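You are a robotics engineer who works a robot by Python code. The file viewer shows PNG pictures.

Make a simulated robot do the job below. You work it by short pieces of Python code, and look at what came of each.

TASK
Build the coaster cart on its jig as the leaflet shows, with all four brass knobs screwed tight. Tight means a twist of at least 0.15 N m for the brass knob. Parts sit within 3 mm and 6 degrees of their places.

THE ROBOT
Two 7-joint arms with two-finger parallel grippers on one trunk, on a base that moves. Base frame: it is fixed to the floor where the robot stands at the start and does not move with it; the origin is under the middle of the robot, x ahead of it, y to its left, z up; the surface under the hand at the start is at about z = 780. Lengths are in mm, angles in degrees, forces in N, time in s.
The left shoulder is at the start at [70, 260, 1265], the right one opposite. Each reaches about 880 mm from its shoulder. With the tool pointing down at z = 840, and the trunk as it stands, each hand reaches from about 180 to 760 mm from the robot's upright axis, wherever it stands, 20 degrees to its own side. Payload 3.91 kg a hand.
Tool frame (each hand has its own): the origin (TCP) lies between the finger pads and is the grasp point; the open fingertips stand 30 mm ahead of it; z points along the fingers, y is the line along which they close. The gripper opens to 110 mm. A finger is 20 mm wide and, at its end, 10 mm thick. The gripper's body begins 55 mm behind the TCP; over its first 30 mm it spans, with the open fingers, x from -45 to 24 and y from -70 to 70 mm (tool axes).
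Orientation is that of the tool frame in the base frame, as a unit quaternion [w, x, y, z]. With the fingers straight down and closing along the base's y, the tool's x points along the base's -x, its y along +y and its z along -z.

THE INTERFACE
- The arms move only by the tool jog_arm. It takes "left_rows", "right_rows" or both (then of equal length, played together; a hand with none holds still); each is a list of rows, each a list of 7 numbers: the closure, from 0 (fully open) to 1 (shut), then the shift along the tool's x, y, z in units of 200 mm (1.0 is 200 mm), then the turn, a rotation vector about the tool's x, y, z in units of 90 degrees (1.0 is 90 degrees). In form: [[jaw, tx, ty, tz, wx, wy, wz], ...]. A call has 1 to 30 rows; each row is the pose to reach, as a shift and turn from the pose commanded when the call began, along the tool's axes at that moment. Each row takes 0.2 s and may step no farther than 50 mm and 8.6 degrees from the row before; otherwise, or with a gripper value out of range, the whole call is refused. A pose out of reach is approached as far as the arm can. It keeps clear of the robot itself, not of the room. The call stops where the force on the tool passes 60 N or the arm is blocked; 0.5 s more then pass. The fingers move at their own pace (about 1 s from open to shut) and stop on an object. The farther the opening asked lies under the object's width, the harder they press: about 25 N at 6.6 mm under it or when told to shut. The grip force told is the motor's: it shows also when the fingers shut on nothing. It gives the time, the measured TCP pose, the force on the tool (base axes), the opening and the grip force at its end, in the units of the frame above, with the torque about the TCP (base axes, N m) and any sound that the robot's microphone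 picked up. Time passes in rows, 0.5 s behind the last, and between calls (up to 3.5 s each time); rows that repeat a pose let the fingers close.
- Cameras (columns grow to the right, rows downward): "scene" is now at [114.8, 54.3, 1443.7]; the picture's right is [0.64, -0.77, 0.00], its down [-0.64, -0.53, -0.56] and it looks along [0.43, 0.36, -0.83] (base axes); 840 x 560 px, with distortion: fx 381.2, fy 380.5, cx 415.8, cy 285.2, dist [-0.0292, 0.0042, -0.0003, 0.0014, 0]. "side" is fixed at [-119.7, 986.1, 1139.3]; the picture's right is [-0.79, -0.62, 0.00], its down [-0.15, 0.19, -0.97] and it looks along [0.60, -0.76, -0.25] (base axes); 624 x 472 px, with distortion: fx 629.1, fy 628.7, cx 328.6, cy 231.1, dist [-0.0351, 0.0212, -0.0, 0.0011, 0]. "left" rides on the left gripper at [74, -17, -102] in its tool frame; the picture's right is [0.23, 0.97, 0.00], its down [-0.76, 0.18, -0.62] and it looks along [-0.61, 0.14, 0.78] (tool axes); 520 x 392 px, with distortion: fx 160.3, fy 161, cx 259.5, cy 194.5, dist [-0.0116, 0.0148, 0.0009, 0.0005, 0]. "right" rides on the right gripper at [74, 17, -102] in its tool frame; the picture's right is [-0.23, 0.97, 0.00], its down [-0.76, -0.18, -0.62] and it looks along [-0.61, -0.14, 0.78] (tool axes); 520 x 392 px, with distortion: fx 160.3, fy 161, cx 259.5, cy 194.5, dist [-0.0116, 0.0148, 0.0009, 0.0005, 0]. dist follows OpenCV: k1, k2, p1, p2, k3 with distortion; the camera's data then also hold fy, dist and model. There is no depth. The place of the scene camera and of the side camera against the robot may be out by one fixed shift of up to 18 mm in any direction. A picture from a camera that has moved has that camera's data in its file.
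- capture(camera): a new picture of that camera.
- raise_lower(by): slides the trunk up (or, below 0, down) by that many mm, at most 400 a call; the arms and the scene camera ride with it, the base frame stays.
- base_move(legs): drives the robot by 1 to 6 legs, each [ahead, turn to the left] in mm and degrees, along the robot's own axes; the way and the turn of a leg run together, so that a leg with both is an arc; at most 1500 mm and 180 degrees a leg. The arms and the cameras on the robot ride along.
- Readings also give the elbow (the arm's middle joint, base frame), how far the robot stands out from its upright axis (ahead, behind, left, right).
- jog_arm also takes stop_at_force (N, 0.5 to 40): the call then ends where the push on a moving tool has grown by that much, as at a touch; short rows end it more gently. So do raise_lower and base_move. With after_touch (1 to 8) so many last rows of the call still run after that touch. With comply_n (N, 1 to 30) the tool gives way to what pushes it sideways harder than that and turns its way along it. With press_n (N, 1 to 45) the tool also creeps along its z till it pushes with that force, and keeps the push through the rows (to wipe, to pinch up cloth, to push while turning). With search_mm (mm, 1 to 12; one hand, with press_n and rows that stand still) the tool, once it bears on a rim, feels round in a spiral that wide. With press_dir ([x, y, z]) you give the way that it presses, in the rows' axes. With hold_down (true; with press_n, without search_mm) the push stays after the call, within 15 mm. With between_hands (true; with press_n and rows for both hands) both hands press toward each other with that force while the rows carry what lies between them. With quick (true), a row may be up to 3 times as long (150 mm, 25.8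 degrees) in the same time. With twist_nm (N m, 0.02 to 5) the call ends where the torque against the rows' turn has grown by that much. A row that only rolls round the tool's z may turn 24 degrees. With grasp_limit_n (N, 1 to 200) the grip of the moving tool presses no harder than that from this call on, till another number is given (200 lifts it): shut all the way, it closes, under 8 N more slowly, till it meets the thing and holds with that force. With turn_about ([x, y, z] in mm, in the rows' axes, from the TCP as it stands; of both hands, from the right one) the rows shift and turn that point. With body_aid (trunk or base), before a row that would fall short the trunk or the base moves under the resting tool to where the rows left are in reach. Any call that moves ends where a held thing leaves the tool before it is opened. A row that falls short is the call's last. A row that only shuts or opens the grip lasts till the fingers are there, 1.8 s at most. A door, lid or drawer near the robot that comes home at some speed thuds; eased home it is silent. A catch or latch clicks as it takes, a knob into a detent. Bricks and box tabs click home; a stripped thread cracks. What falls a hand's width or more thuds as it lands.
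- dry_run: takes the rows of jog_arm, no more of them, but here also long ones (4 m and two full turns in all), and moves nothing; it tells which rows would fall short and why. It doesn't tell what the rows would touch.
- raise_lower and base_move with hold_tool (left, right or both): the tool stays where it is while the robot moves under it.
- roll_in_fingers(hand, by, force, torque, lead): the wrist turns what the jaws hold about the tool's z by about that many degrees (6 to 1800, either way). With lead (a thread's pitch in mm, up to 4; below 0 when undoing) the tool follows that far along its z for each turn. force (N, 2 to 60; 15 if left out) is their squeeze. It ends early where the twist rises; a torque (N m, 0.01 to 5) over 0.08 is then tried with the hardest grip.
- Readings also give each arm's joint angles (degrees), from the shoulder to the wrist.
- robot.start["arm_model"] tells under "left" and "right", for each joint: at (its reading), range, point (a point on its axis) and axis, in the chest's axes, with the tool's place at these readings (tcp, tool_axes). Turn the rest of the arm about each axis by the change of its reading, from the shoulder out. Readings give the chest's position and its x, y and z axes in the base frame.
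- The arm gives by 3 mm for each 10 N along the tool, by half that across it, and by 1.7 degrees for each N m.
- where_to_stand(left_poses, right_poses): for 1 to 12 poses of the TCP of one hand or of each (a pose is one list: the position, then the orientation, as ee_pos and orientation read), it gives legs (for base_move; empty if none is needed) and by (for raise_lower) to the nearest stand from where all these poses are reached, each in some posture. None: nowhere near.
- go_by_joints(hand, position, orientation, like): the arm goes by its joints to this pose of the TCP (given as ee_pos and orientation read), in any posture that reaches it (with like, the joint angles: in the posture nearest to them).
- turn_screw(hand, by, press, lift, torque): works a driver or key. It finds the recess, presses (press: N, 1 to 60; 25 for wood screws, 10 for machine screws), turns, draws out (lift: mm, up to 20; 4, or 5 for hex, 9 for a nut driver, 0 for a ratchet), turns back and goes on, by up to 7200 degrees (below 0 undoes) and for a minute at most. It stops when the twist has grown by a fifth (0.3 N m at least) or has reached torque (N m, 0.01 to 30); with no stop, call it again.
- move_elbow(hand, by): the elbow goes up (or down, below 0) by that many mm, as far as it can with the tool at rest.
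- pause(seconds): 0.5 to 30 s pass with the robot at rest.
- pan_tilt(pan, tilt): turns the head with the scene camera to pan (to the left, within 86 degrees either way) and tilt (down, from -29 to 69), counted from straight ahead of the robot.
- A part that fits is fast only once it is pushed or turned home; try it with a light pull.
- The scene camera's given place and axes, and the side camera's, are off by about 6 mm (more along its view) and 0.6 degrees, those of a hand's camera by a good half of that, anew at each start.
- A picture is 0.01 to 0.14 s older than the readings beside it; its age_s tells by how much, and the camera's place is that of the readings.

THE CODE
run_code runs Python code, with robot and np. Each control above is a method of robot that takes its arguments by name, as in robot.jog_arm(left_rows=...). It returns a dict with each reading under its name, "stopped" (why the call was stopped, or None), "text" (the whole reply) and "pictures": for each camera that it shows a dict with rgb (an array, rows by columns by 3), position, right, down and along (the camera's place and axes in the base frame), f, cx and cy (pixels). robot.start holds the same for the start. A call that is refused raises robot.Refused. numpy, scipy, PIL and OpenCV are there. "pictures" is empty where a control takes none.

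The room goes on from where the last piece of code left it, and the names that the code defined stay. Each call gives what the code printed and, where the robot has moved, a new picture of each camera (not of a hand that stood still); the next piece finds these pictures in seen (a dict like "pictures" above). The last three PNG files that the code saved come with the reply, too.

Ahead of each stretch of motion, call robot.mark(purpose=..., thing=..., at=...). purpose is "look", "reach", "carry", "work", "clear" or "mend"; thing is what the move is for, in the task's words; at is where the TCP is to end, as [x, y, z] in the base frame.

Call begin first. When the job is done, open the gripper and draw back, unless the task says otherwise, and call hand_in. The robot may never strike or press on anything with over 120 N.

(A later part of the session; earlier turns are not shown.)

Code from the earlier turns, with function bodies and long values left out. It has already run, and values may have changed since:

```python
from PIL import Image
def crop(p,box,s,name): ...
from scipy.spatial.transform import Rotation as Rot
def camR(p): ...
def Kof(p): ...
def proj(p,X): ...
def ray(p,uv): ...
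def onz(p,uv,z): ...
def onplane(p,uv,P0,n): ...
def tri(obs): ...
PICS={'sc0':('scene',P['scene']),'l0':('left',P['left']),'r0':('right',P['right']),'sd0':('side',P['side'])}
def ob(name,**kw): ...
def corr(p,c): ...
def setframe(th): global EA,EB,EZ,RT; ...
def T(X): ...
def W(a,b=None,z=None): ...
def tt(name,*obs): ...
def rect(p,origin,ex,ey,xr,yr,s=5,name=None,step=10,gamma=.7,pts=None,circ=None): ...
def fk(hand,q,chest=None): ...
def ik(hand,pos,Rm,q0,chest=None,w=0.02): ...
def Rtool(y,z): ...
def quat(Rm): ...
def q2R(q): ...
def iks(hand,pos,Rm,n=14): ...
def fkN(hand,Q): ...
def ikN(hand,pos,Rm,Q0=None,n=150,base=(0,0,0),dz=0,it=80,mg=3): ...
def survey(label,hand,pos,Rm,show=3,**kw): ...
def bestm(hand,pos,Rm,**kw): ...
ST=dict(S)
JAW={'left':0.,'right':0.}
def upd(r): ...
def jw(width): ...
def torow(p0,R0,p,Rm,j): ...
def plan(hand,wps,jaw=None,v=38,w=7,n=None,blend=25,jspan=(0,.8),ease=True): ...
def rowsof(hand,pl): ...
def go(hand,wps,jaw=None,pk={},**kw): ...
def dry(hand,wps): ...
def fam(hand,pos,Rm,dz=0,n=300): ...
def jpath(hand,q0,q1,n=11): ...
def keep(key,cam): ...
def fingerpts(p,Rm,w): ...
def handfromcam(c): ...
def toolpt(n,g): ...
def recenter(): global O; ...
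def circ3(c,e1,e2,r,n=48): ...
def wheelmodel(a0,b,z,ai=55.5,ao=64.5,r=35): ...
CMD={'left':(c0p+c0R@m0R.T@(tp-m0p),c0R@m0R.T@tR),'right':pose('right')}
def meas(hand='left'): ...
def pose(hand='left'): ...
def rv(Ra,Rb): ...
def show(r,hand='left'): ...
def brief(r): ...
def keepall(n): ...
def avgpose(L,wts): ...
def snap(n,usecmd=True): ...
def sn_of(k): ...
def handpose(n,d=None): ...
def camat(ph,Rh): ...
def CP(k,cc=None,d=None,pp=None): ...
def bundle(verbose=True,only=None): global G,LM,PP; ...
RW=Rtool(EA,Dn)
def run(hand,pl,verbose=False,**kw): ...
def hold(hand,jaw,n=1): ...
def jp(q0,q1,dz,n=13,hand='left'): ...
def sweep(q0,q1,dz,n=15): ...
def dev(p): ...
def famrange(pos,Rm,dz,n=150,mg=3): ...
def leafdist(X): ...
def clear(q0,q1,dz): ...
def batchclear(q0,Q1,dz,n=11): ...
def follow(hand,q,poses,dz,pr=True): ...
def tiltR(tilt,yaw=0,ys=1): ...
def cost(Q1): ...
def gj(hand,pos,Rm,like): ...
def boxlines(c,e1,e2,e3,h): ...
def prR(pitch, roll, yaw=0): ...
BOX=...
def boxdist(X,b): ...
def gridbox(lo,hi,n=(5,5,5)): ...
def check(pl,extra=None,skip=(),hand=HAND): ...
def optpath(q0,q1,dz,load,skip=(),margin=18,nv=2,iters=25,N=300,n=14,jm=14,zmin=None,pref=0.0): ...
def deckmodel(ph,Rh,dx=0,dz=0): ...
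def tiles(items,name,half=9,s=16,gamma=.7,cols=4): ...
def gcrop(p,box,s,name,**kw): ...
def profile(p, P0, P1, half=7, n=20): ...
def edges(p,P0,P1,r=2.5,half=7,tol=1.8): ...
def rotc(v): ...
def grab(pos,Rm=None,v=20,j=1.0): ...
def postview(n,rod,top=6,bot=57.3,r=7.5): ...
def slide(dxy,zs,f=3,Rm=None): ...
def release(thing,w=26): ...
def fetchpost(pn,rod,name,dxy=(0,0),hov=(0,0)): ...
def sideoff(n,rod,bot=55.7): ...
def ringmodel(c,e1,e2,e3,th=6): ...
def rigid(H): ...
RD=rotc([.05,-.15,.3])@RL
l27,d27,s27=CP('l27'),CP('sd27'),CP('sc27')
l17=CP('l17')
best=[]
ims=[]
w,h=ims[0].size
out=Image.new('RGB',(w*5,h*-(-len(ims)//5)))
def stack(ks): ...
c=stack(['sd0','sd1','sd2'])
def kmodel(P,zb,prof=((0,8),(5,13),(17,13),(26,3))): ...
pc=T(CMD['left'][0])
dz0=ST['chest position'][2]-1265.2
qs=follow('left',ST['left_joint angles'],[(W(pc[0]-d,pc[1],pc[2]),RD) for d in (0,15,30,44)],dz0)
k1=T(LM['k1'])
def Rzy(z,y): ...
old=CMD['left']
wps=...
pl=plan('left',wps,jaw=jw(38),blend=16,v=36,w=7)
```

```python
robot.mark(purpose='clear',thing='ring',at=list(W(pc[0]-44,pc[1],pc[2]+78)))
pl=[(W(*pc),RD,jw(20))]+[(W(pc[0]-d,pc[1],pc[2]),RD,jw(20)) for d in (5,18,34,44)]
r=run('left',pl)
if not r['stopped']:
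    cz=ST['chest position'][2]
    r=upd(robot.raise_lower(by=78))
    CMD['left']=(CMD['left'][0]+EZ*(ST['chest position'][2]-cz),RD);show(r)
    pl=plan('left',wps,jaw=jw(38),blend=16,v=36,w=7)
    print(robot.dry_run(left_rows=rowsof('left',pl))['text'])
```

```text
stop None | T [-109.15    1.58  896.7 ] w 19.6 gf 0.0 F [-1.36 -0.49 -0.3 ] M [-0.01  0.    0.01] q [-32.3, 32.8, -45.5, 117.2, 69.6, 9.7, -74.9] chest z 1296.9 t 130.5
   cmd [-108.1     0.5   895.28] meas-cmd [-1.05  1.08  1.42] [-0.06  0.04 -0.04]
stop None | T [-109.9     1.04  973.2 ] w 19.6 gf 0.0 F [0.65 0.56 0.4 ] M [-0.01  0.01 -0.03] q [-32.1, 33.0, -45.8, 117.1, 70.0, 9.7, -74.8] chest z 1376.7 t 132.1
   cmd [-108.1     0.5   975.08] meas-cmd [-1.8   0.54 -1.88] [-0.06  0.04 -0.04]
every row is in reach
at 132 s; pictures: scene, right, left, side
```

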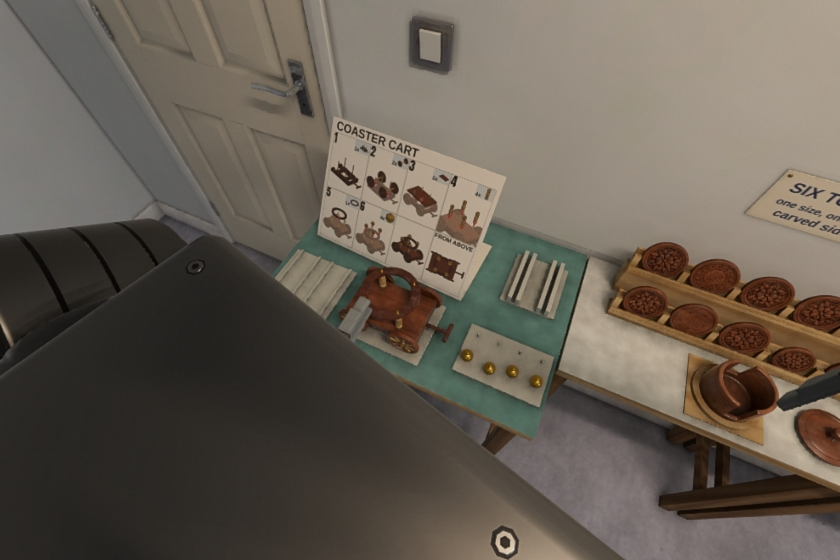

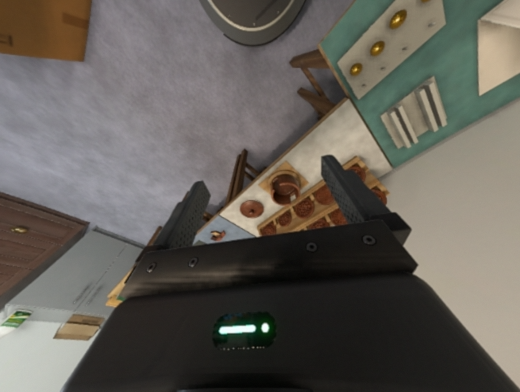

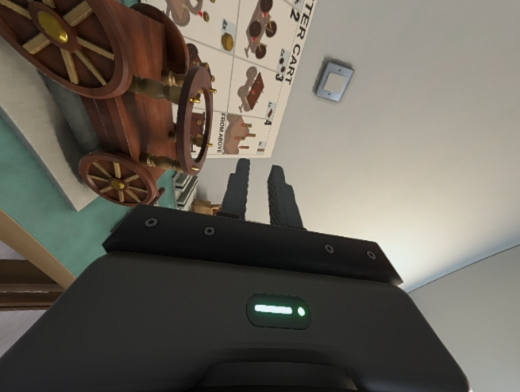

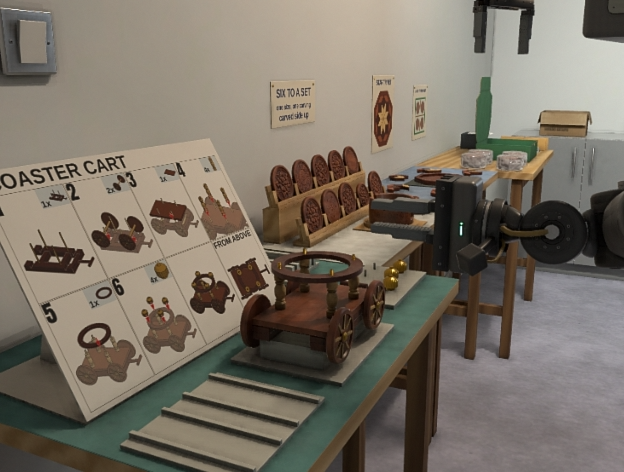

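```python
CMD['left']=(CMD['left'][0]-EZ*1.3,RD)
snap(28);l28,d28,s28=CP('l28'),CP('sd28'),CP('sc28')
L=[circ3(W(0,0,898),EA,EB,62),circ3(W(0,0,898),EA,EB,45)]
gcrop(d28,(255,235,385,325),9,'a.png',gamma=.7)
gcrop(d28,(255,235,385,325),9,'b.png',gamma=.7,lines=L,pts=[LM[k+'t'] for k in('NL','NR','FL','FR')])
gcrop(l28,(120,50,230,185),8,'c.png',gamma=.6,pts=[LM[k+'t'] for k in('NL','NR','FL','FR')])
```

```text
ee,cam,fk - cmd: [[-1.8, 0.5, -0.6], [-1.6, -0.2, 0.9], [-0.9, -0.2, 1.7]] [[-0.06, 0.04, -0.04], [-0.15, -0.07, -0.17], [-0.03, -0.09, -0.05]]
at 132 s; pictures: a.png, b.png, c.png
```

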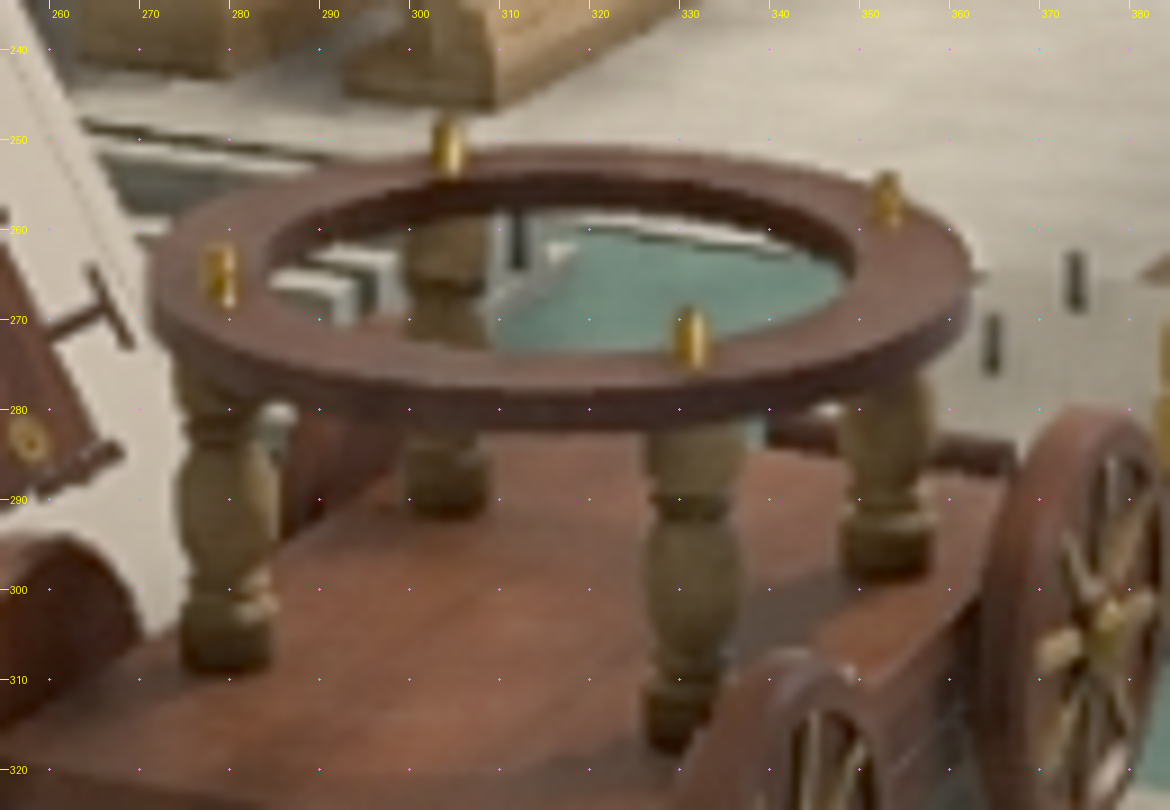

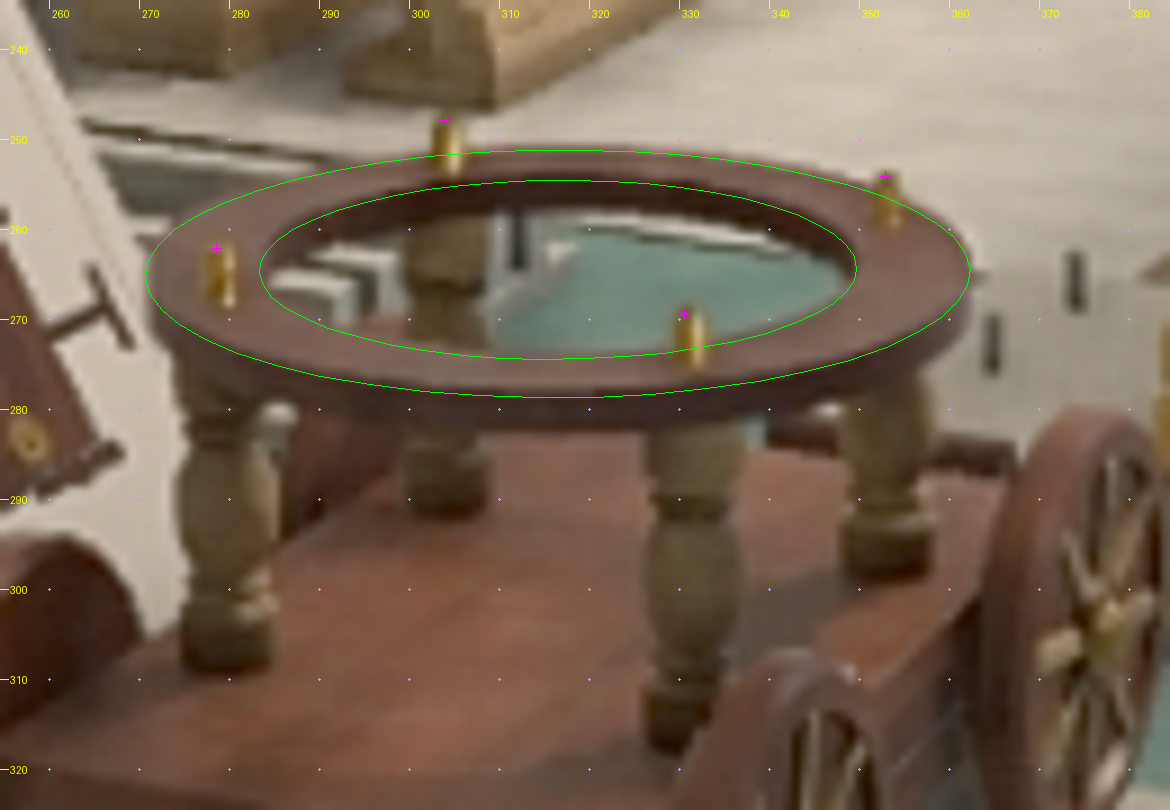

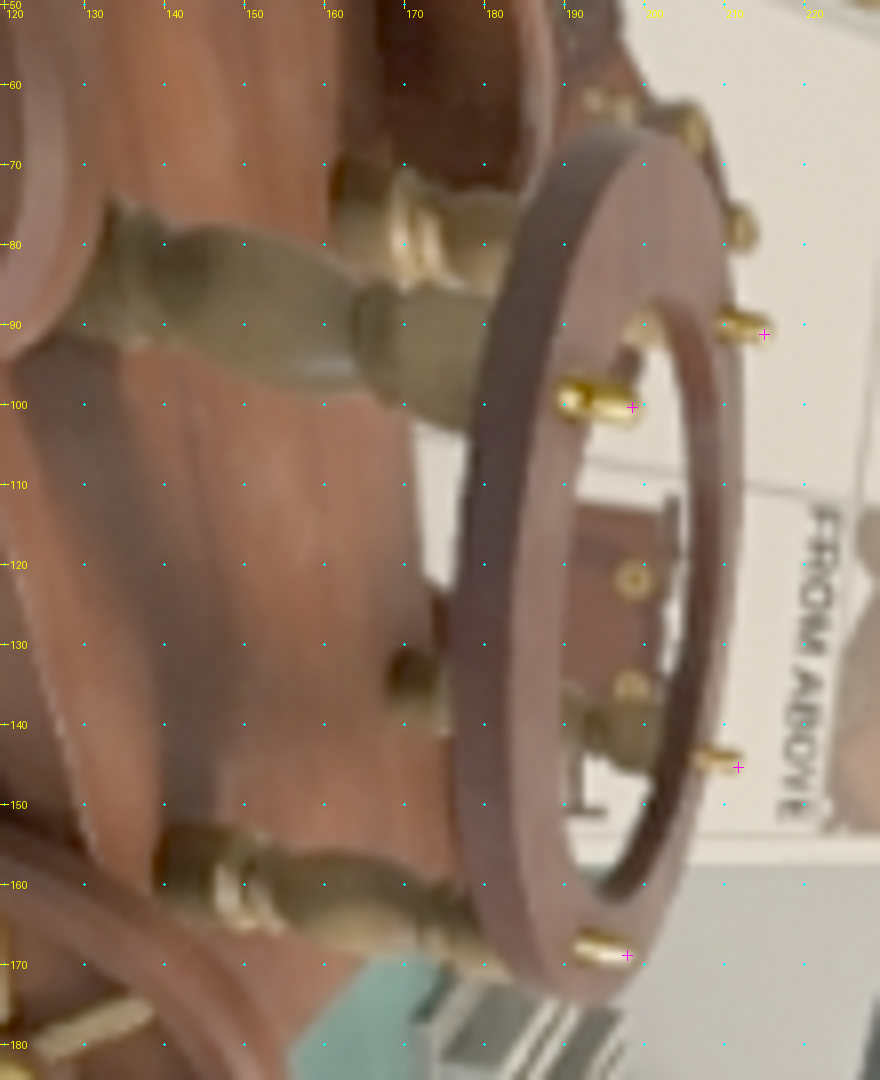

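```python
wps[-1]=(W(k1[0],k1[1],821),RW)
pl=plan('left',wps,jaw=jw(38),blend=16,v=36,w=7)
robot.mark(purpose='reach',thing='first brass knob',at=list(wps[-1][0]))
r=run('left',pl)
```

```text
stop None | T [ -20.73 -190.34  821.9 ] w 37.6 gf 0.0 F [-0.42  0.82  0.  ] M [ 0.02 -0.   -0.01] q [54.3, 24.7, -93.8, 88.0, -68.4, -31.2, 72.1] chest z 1377.7 t 136.9
   cmd [ -17.91 -188.2   821.  ] meas-cmd [-2.82 -2.14  0.9 ] [ 0.18  0.14 -0.1 ]
at 137 s; pictures: scene, left, side
```

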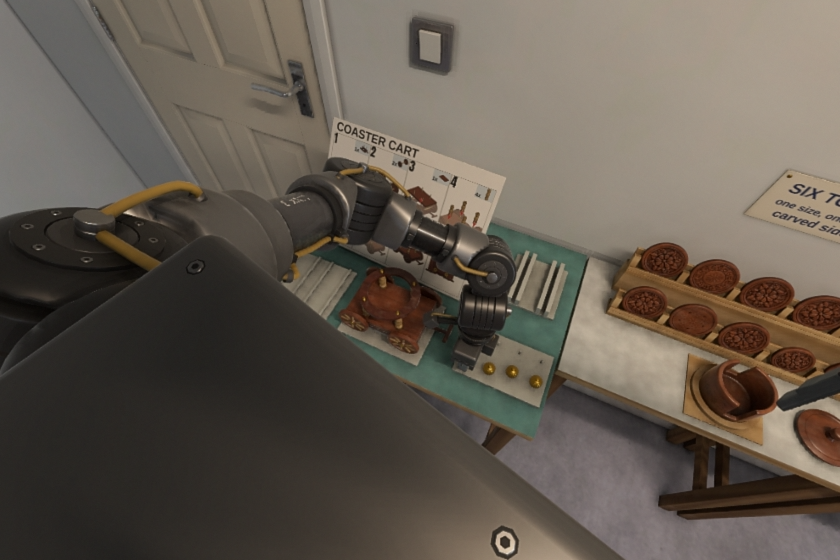

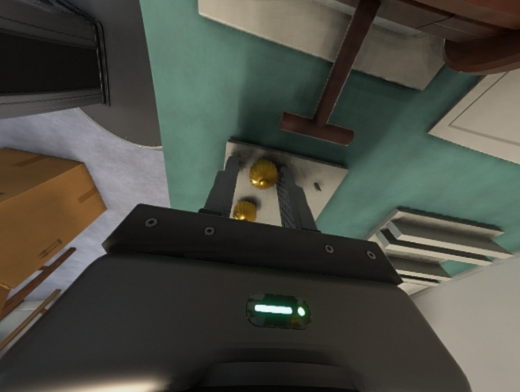

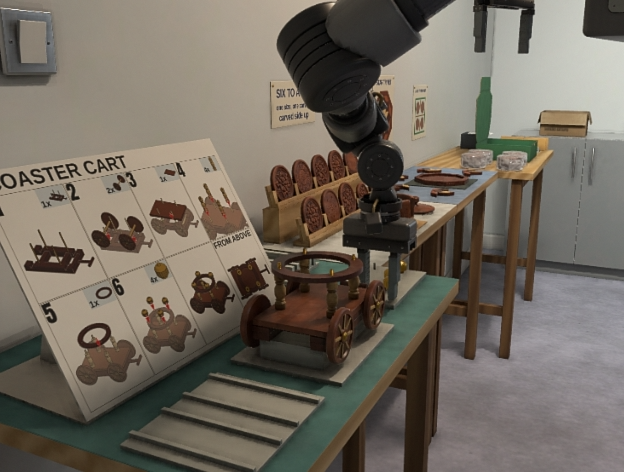

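```python
snap(29,usecmd=False);l29,d29=CP('l29'),CP('sd29')
ph,Rh=handpose('29');print(T(ph))
def fingers(ph,Rh,w):
    out=[]
    for s in(-1,1):
        out.append(np.array([ph+Rh@np.array(v,float) for v in((10,s*w/2,5),(10,s*w/2,30),(-10,s*w/2,30),(-10,s*w/2,5))]))
        out.append(np.array([ph+Rh@np.array(v,float) for v in((10,s*(w/2+10),10),(10,s*(w/2+10),30),(10,s*w/2,30))]))
    return out
prof=((1,7.5),(6,13),(17.5,13),(25,3.3))
gcrop(l29,(218,148,308,228),13,'a.png',gamma=.7)
gcrop(l29,(218,148,308,228),13,'b.png',gamma=.7,lines=kmodel(LM['k1'],786.6,prof)+kmodel(LM['k2'],786.6,prof)+fingers(ph,Rh,37.6),pts=[LM['MNL'],LM['MFL']])
gcrop(d29,(345,245,415,315),14,'c.png',gamma=.6,lines=fingers(ph,Rh,37.6))
```

```text
ee,cam,fk - cmd: [[-2.8, -2.1, 0.9], [-3.0, -0.9, 0.1], [-2.5, -2.2, 1.5]] [[0.18, 0.14, -0.1], [0.02, -0.01, 0.09], [0.04, 0.1, 0.03]]
[ -20.7  -189.91  821.76]
at 137 s; pictures: a.png, b.png, c.png
```

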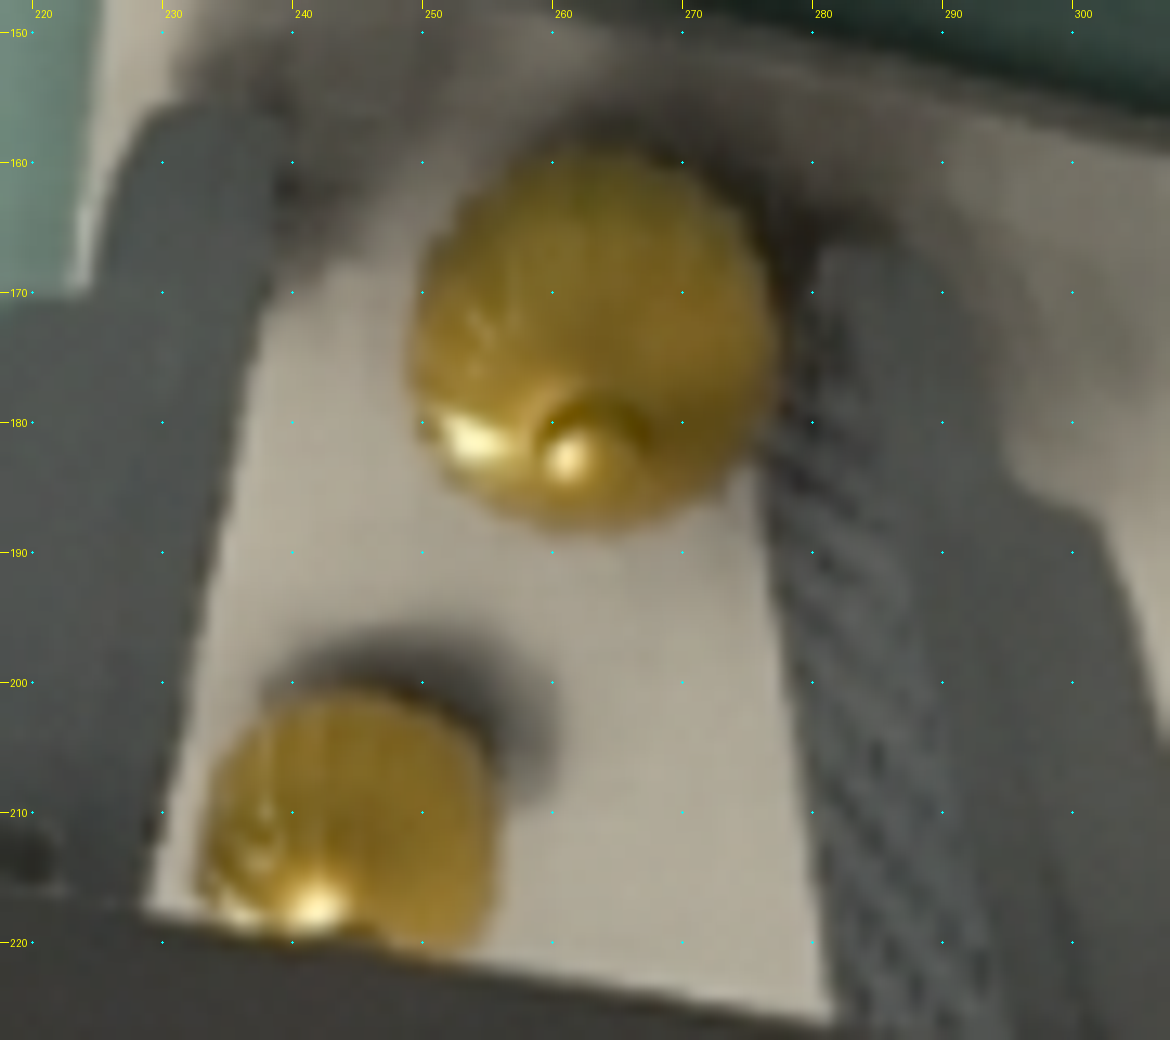

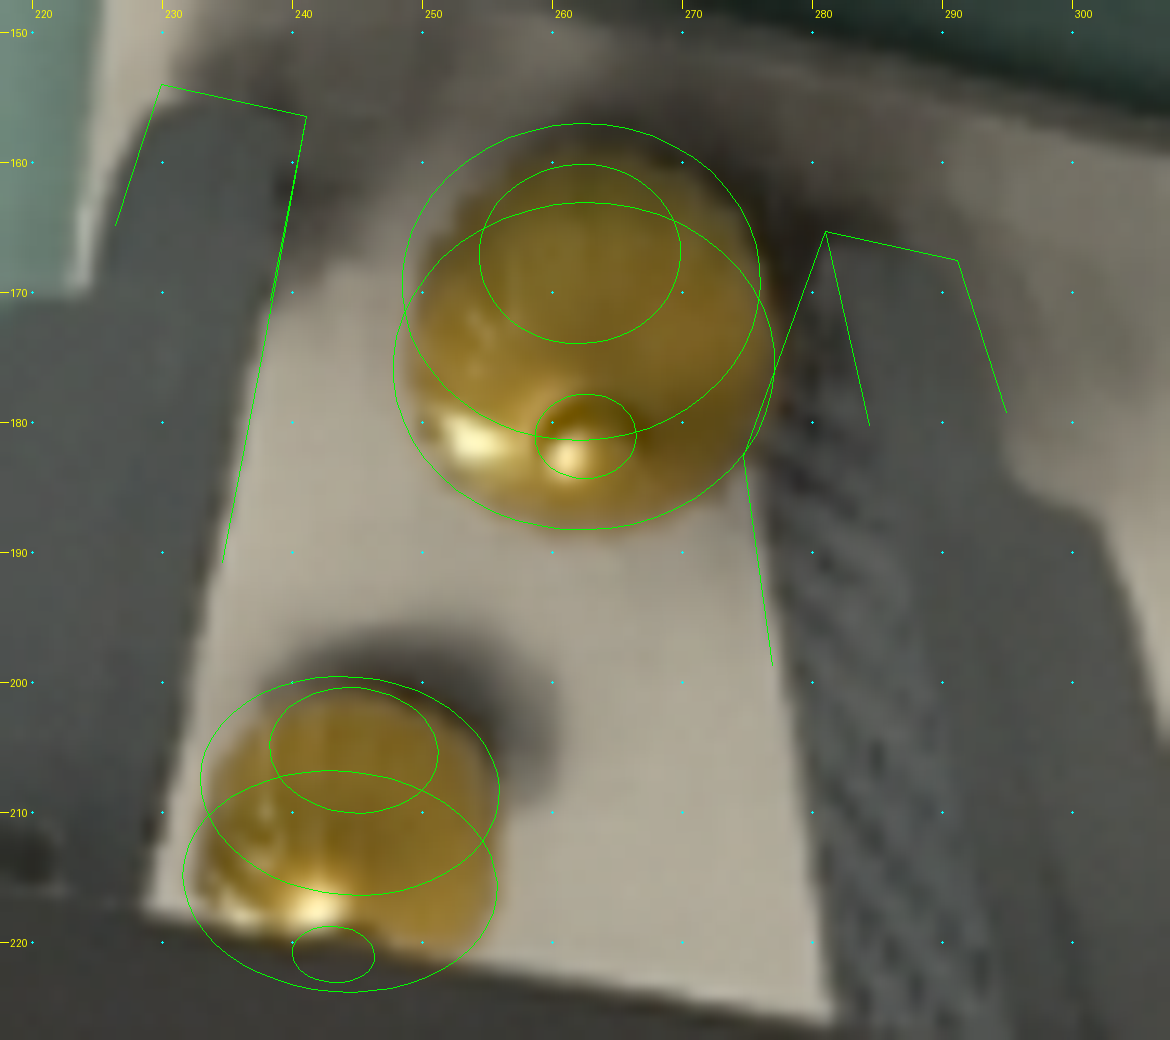

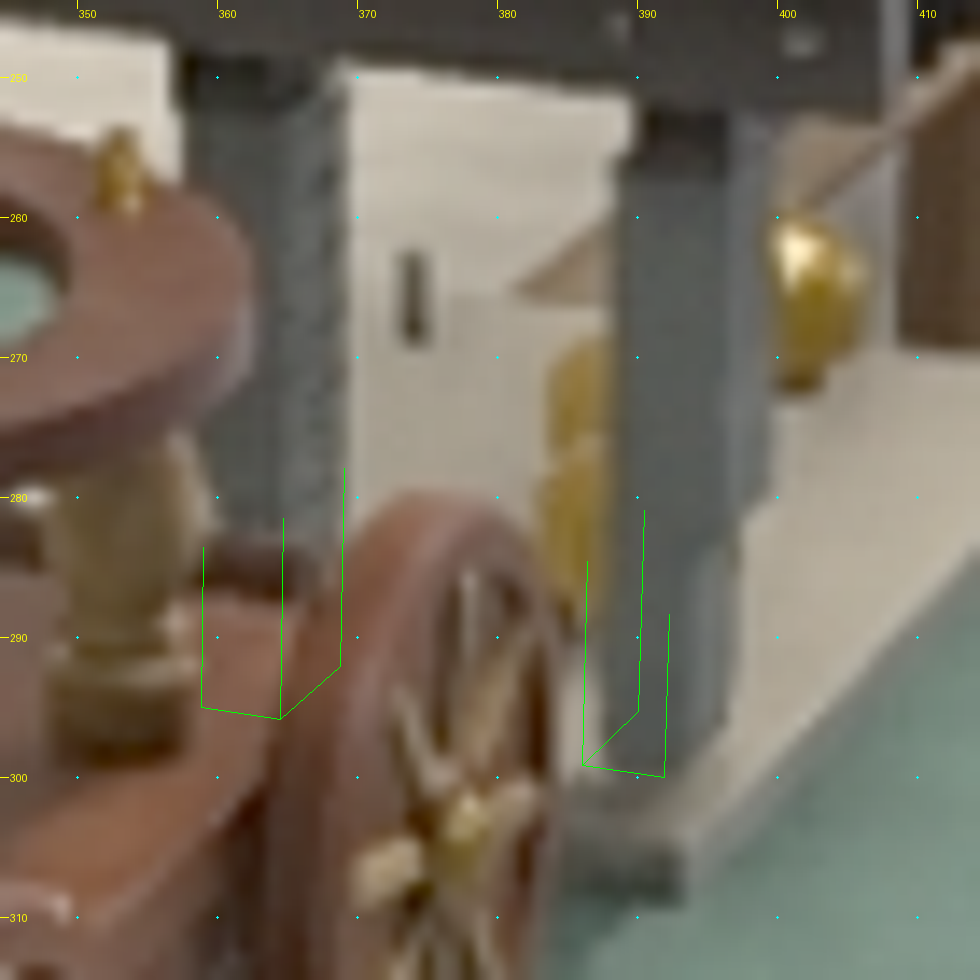

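```python
CMD['left']=(W(-21.1,-189.4,821.7),RW)
pl=[(W(k1[0],k1[1],821.3),RW,jw(38)),(W(k1[0],k1[1],821.3),RW,jw(38)),(W(k1[0],k1[1],821.3),RW,1.0)]
r=run('left',pl)
def carryknob(kc,rod,name,hov=(0,0),zh=946):
    t=T(LM[rod+'t']);a,b=t[0]+hov[0],t[1]+hov[1]
    robot.mark(purpose='carry',thing=name,at=list(W(a,b,940)))
    zc=972
    w_=[(W(kc[0],kc[1],880),RW),(W((kc[0]+a)/2,-115,zc),RW),(W(a,b,zc),RW),(W(a,b,zh),RW)]
    pl=plan('left',w_,v=36,blend=16)
    return pl
if not r['stopped'] and 22<ST['left_gripper_width']<28:
    pl=carryknob(k1,'FR','first brass knob')
    KN=np.array([[13*np.cos(t),13*np.sin(t),z] for t in np.arange(0,6.28,.5) for z in(17,29)]+[[0,0,34]])
    check(pl,KN,skip=('knobs',))
    d=robot.dry_run(left_rows=rowsof('left',pl))['text'];print(d)
    if 'every row' in d: r=run('left',pl)
```

```text
stop None | T [ -16.91 -187.77  821.7 ] w 24.1 gf 25.0 F [ 0.27 -0.17  0.7 ] M [-0.01 -0.03  0.  ] q [54.4, 24.8, -93.7, 87.3, -68.1, -30.8, 71.2] chest z 1377.7 t 138.2
   cmd [ -17.91 -188.2   821.3 ] meas-cmd [1.   0.43 0.4 ] [0.18 0.14 0.06]
    left_mean force [-0.01, 0.1, -0.07]
    right_mean force [-0.09, -0.02, -0.12]
[ -18. -188.  837.] ['hand table 21', 'load table 17']
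[ -18. -188.  867.] ['hand cart 28', 'load cart 25']
[ -13. -175.  896.] ['hand cart 15', 'load cart 12']
[  -5. -154.  923.] ['hand cart 27', 'load cart 23']
[   3. -133.  949.] ['hand cart 53', 'load cart 49']
[  12. -109.  970.] ['hand ring 50', 'load ring 48']
[ 23. -77. 972.] ['hand ring 35', 'load ring 35']
[ 35. -46. 970.] ['hand rods 33', 'load ring 29']
[ 38. -38. 956.] ['hand rods 19', 'load rods 15']
[ 38. -38. 946.] ['hand rods 9', 'load rods 5']
every row is in reach
stop None | T [ 39.19 -37.19 946.2 ] w 24.1 gf 25.1 F [ 0.41 -0.41 -1.1 ] M [ 0.   -0.02  0.01] q [79.7, 47.7, -110.3, 106.2, -64.9, -14.1, 70.3] chest z 1372.7 t 140.7
   cmd [ 37.68 -37.69 946.  ] meas-cmd [1.51 0.5  0.2 ] [ 0.18  0.14 -0.1 ]
at 141 s; pictures: scene, left, side
```

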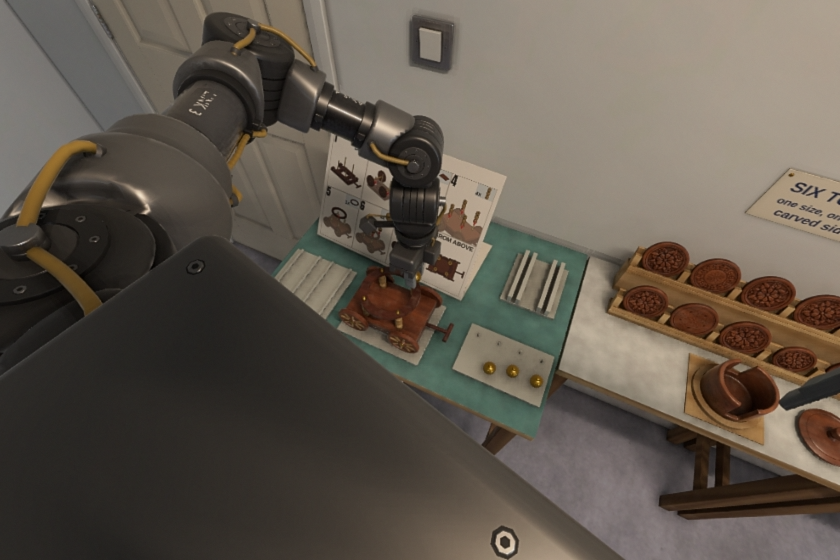

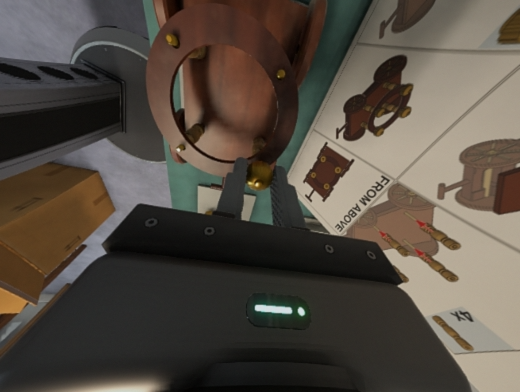

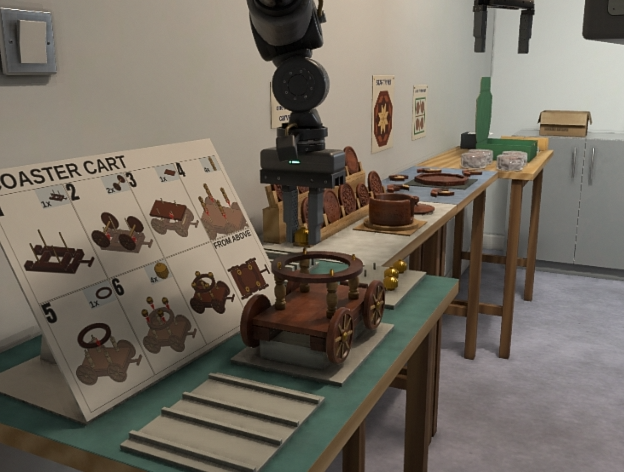

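```python
snap(30);l30,d30=CP('l30'),CP('sd30')
def knobview(n,rod,zb=34.7,w=None):
    n=str(n);ph,Rh=handpose(n);t=LM[rod+'t'];w=ST['left_gripper_width']+1.5 if w is None else w
    c=ph+Rh[:,2]*zb
    L=[circ3(c-Rh[:,2]*h,Rh[:,0],Rh[:,1],r) for h,r in ((0,7.5),(7,12.7),(17.5,12.7),(25,3.3))]+fingers(ph,Rh,w)
    pts=[LM[k+'t'] for k in('NL','NR','FL','FR')]
    print('hand',T(ph),'model knob bottom - rod tip',RT@(c-t))
    ims=[]
    for k,hw,hh,s in(('l',26,26,11),('sd',22,22,13)):
        p=CP(k+n);u,v=np.round(proj(p,(c+(10*EZ if k=='l' else 3*EZ)))[0]).astype(int)
        ims.append(gcrop(p,(u-hw,v-hh,u+hw,v+hh),s,'/tmp/t.png',gamma=.6))
        ims.append(gcrop(p,(u-hw,v-hh,u+hw,v+hh),s,'/tmp/t.png',lines=L,pts=pts,gamma=.6))
    w_,h_=ims[0].size;out=Image.new('RGB',(2*w_,2*h_))
    for i,im in enumerate(ims): out.paste(im,((i%2)*w_,(i//2)*h_))
    out.save('a.png')
    p=CP('l'+n);it=[(p,uv,'') for uv in proj(p,pts) if 13<uv[0]<505 and 13<uv[1]<225]
    if it: tiles(it,'b.png',half=11,s=12)
knobview(30,'FR')
```

```text
ee,cam,fk - cmd: [[1.5, 0.5, 0.2], [1.7, 1.3, -0.4], [0.3, -0.3, -1.7]] [[0.18, 0.14, -0.1], [0.08, 0.19, 0.04], [0.11, 0.13, -0.05]]
hand [ 38.48 -37.31 945.68] model knob bottom - rod tip [0.74 0.44 4.52]
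at 141 s; pictures: a.png, b.png
```

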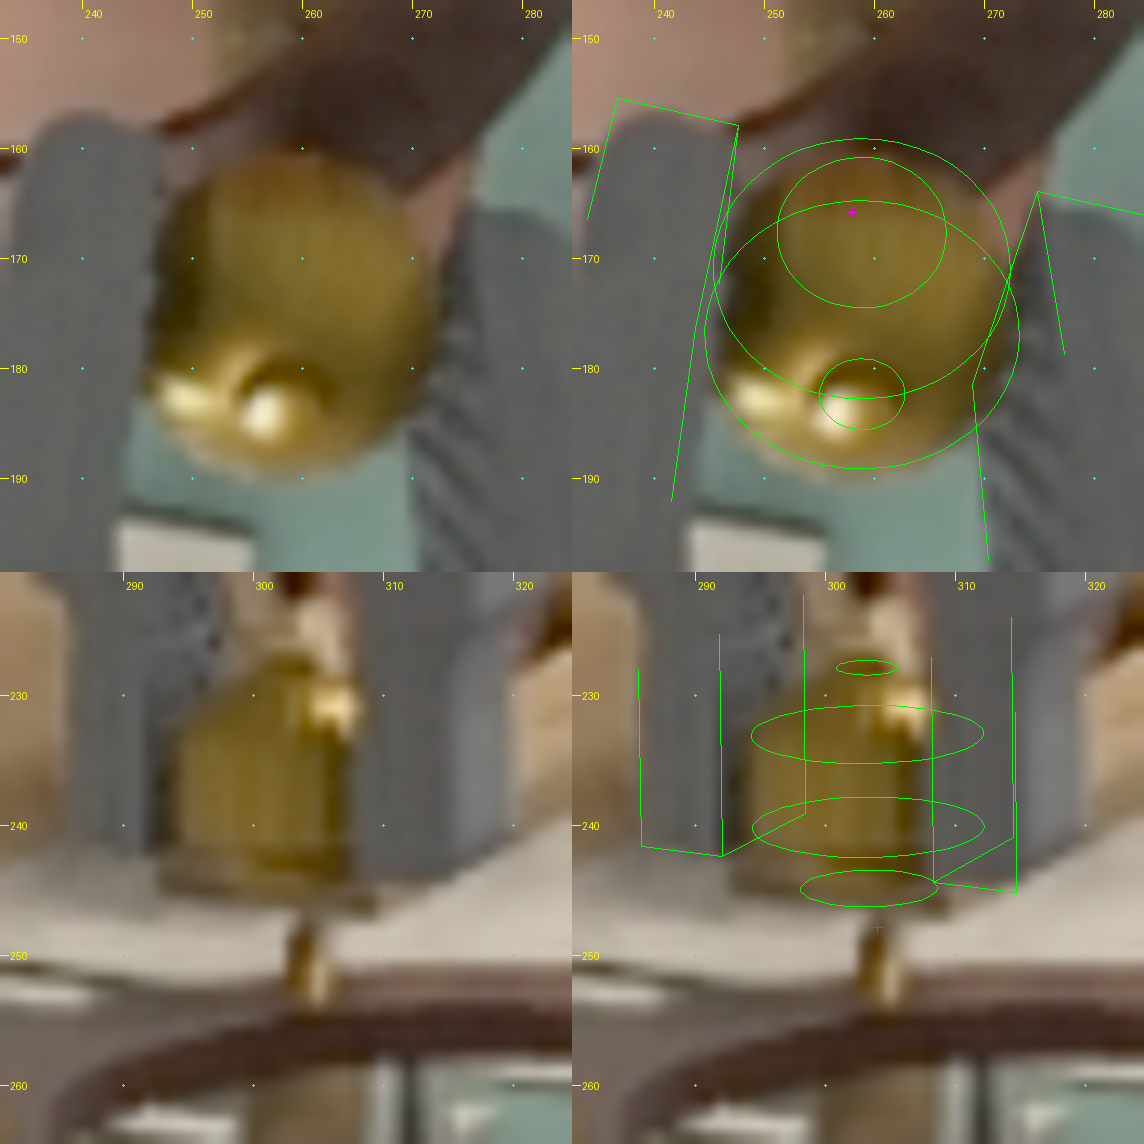

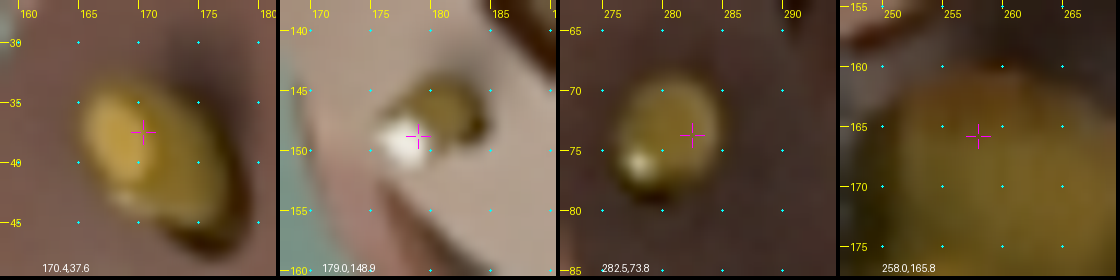

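```python
CMD['left']=(CMD['left'][0]+W(1.8,0,0)-W(0,0,0)+0.1*EB,RW)   # bookkeeping: the hand stands this far from where I had it
c=T(CMD['left'][0]);t=T(LM['FRt'])
robot.mark(purpose='carry',thing='first brass knob',at=list(W(t[0],t[1],938)))
pl=[(W(t[0],t[1],z),RW,1.0) for z in (945,943.5,942,940.5,939,937.5,936,934.5,933)]
r=run('left',pl,stop_at_force=4)
```

```text
(cmd put on the line)
stop stopped in row 9 (left hand): the force on the tool changed by as much as was asked; the commanded pose now lies on the row's line, as far along as the tool got | T [ 36.76 -37.01 935.4 ] w 24.1 gf 25.0 F [1.02 0.37 1.1 ] M [0.03 0.02 0.01] q [78.4, 47.4, -110.4, 105.2, -63.9, -14.9, 69.5] chest z 1372.7 t 143.3
   cmd [ 37.68 -37.69 934.9 ] meas-cmd [-0.92  0.69  0.5 ] [0.18 0.14 0.06]
left joints allow a turn about the tool's z of: [250.0, -100.0]
stopped in row 9 (left hand): the force on the tool changed by as much as was asked; the commanded pose now lies on the row's line, as far along as the tool got
at 143 s; pictures: scene, left, side
```

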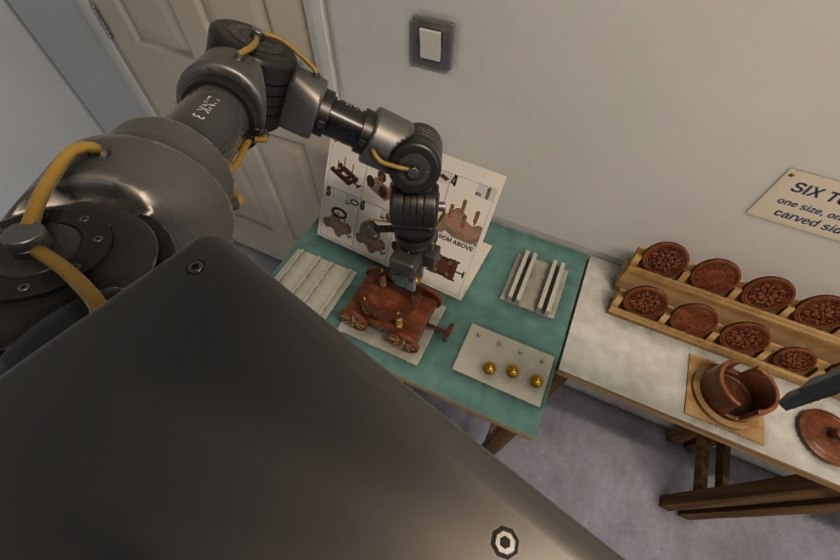

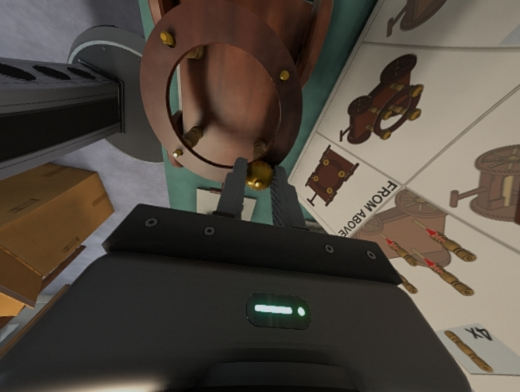

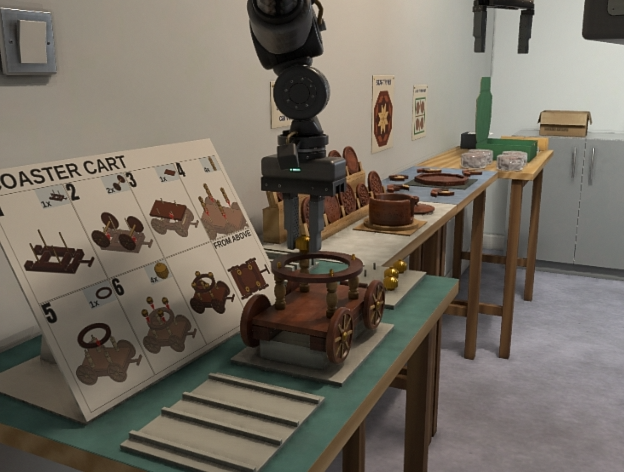

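```python
snap(31);knobview(31,'FR')
```

```text
ee,cam,fk - cmd: [[-0.9, 0.7, 0.5], [2.1, 2.2, 0.3], [-0.3, -0.1, -0.5]] [[0.18, 0.14, 0.06], [0.07, 0.08, 0.17], [0.17, 0.05, -0.04]]
hand [ 37.91 -37.04 935.  ] model knob bottom - rod tip [ 0.19  0.71 -6.16]
at 143 s; pictures: a.png, b.png
```

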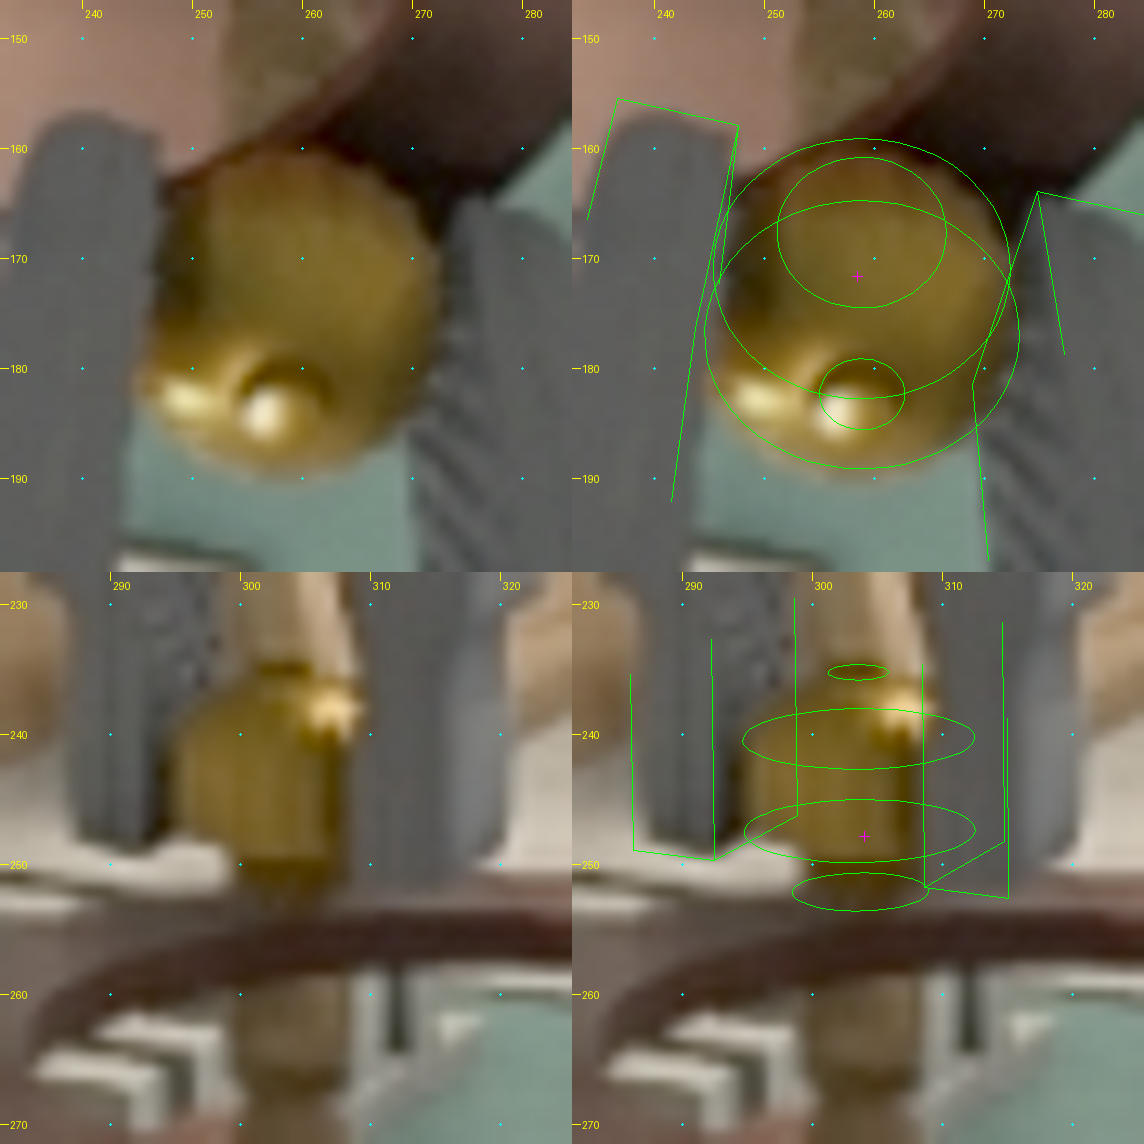

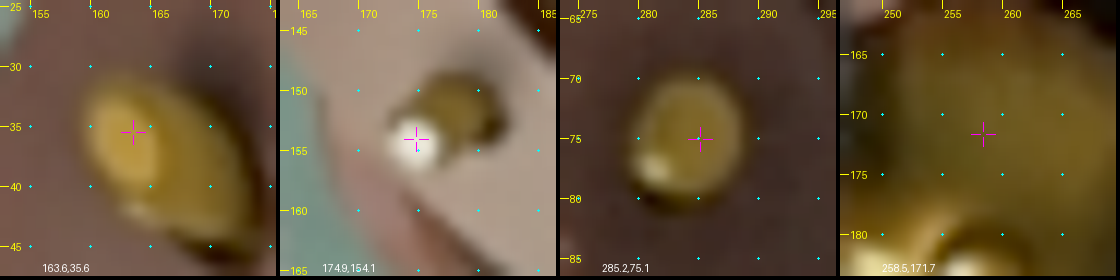

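```python
robot.mark(purpose='work',thing='first brass knob',at=list(CMD['left'][0]-2*EZ))
r=upd(robot.roll_in_fingers(hand='left',by=1080,force=15,torque=0.22,lead=1.0))
show(r);print(r['text'])
```

```text
stop None | T [ 37.13 -38.44 932.  ] w 38.5 gf 0.0 F [ 0.56 -0.24 -0.2 ] M [-0.04  0.01  0.03] q [60.1, 48.6, -81.2, 102.9, -80.3, -22.2, -115.6] chest z 1372.8 t 200.5
   cmd [ 37.68 -37.69 934.9 ] meas-cmd [-0.55 -0.74 -2.9 ] [ -0.28  -0.22 179.74]
    left_mean force [-0.11, 0.21, 0.44]
    right_mean force [-0.06, -0.21, -0.34]
clock: 200.5
left_ee_pos: [442.3, 337.0, 932.0]
left_orientation: [-0.002, 0.785, -0.619, 0.0]
left_ft_force: [0.6, -0.1, -0.2]
left_mean force: [-0.11, 0.21, 0.44]
left_wrist_torque: [-0.04, 0.0, 0.03]
left_gripper_width: 38.5
left_grasp_force: 0.0
left_joint angles: [60.1, 48.6, -81.2, 102.9, -80.3, -22.2, -115.6]
left_elbow: [308.2, 522.0, 1242.3]
right_ee_pos: [399.6, -211.0, 1218.1]
right_orientation: [0.0, 0.172, 0.985, 0.001]
right_ft_force: [0.0, 0.5, -0.3]
right_mean force: [-0.06, -0.21, -0.34]
right_wrist_torque: [0.0, -0.01, 0.03]
right_gripper_width: 109.9
right_grasp_force: 0.1
right_joint angles: [121.8, 33.0, -108.2, 133.8, -71.4, 18.8, -150.6]
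right_elbow: [358.1, -441.4, 1544.6]
trunk travel left (down, up): [-884.0, 56.0]
robot x, y, heading: [-0.8, 0.1, -0.3]
stands out: [529.0, 284.0, 598.0, 514.0]
chest position: [-0.4, -0.7, 1372.8]
chest axes: [[1.0, 0.0, -0.0002], [0.0, 1.0, -0.0001], [0.0002, 0.0001, 1.0]]
head pan, tilt: [39.8, 56.1]
fingers rolled: 1080.0
strokes: 7
at 201 s; pictures: scene, left, side
```

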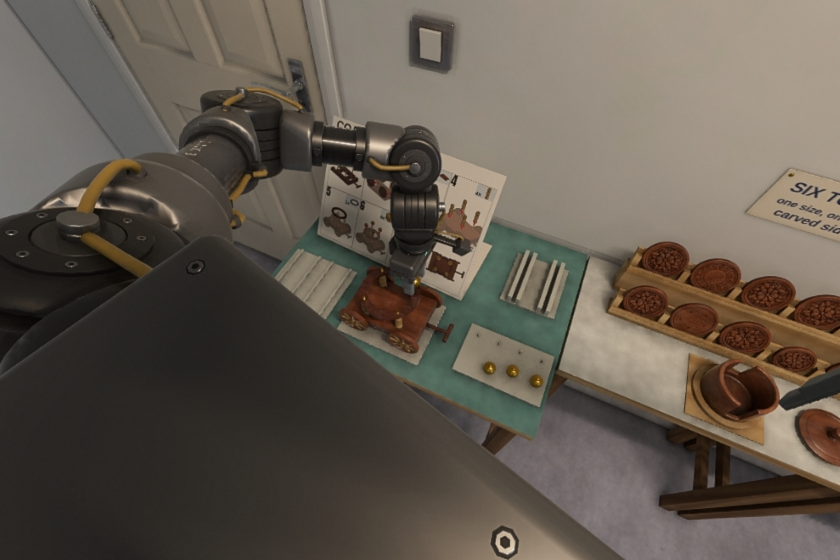

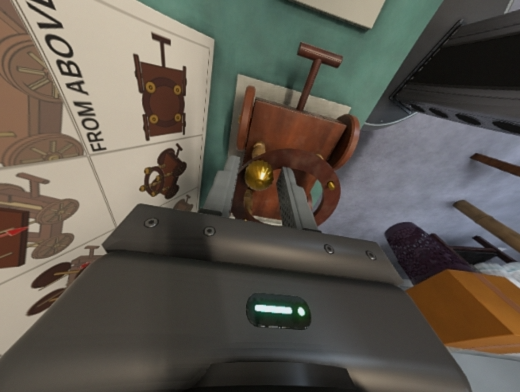

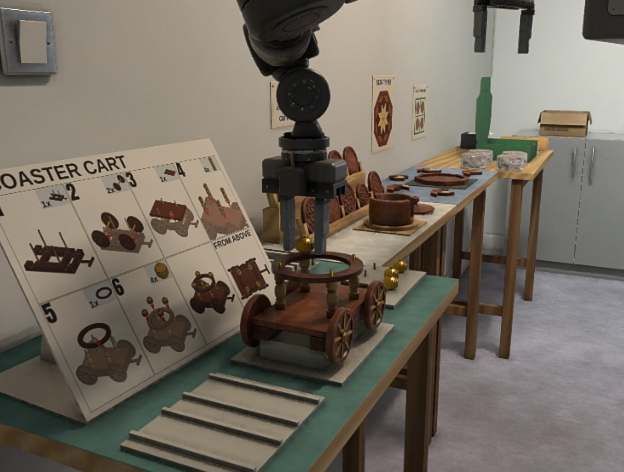

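```python
def Rz(deg,R0=None):
    return (RW if R0 is None else R0)@Rot.from_rotvec([0,0,np.radians(deg)]).as_matrix()
CMD['left']=(CMD['left'][0]-3*EZ,Rz(180));JAW['left']=jw(38.5)
snap(32);knobview(32,'FR')
d31,d32=CP('sd31'),CP('sd32')
ims=[gcrop(p,(286,226,324,264),15,'/tmp/t.png',gamma=.6) for p in(d31,d32)]
out=Image.new('RGB',(ims[0].width*2,ims[0].height));[out.paste(im,(i*im.width,0)) for i,im in enumerate(ims)];out.save('c.png')
```

```text
ee,cam,fk - cmd: [[-0.6, -0.7, 0.1], [0.7, -1.3, 1.3], [-1.2, -1.0, -0.9]] [[0.14, -0.18, -0.26], [0.17, -0.02, 0.0], [0.17, -0.18, -0.25]]
hand [ 37.53 -38.36 932.08] model knob bottom - rod tip [-0.1  -0.61 -9.09]
at 201 s; pictures: a.png, b.png, c.png
```

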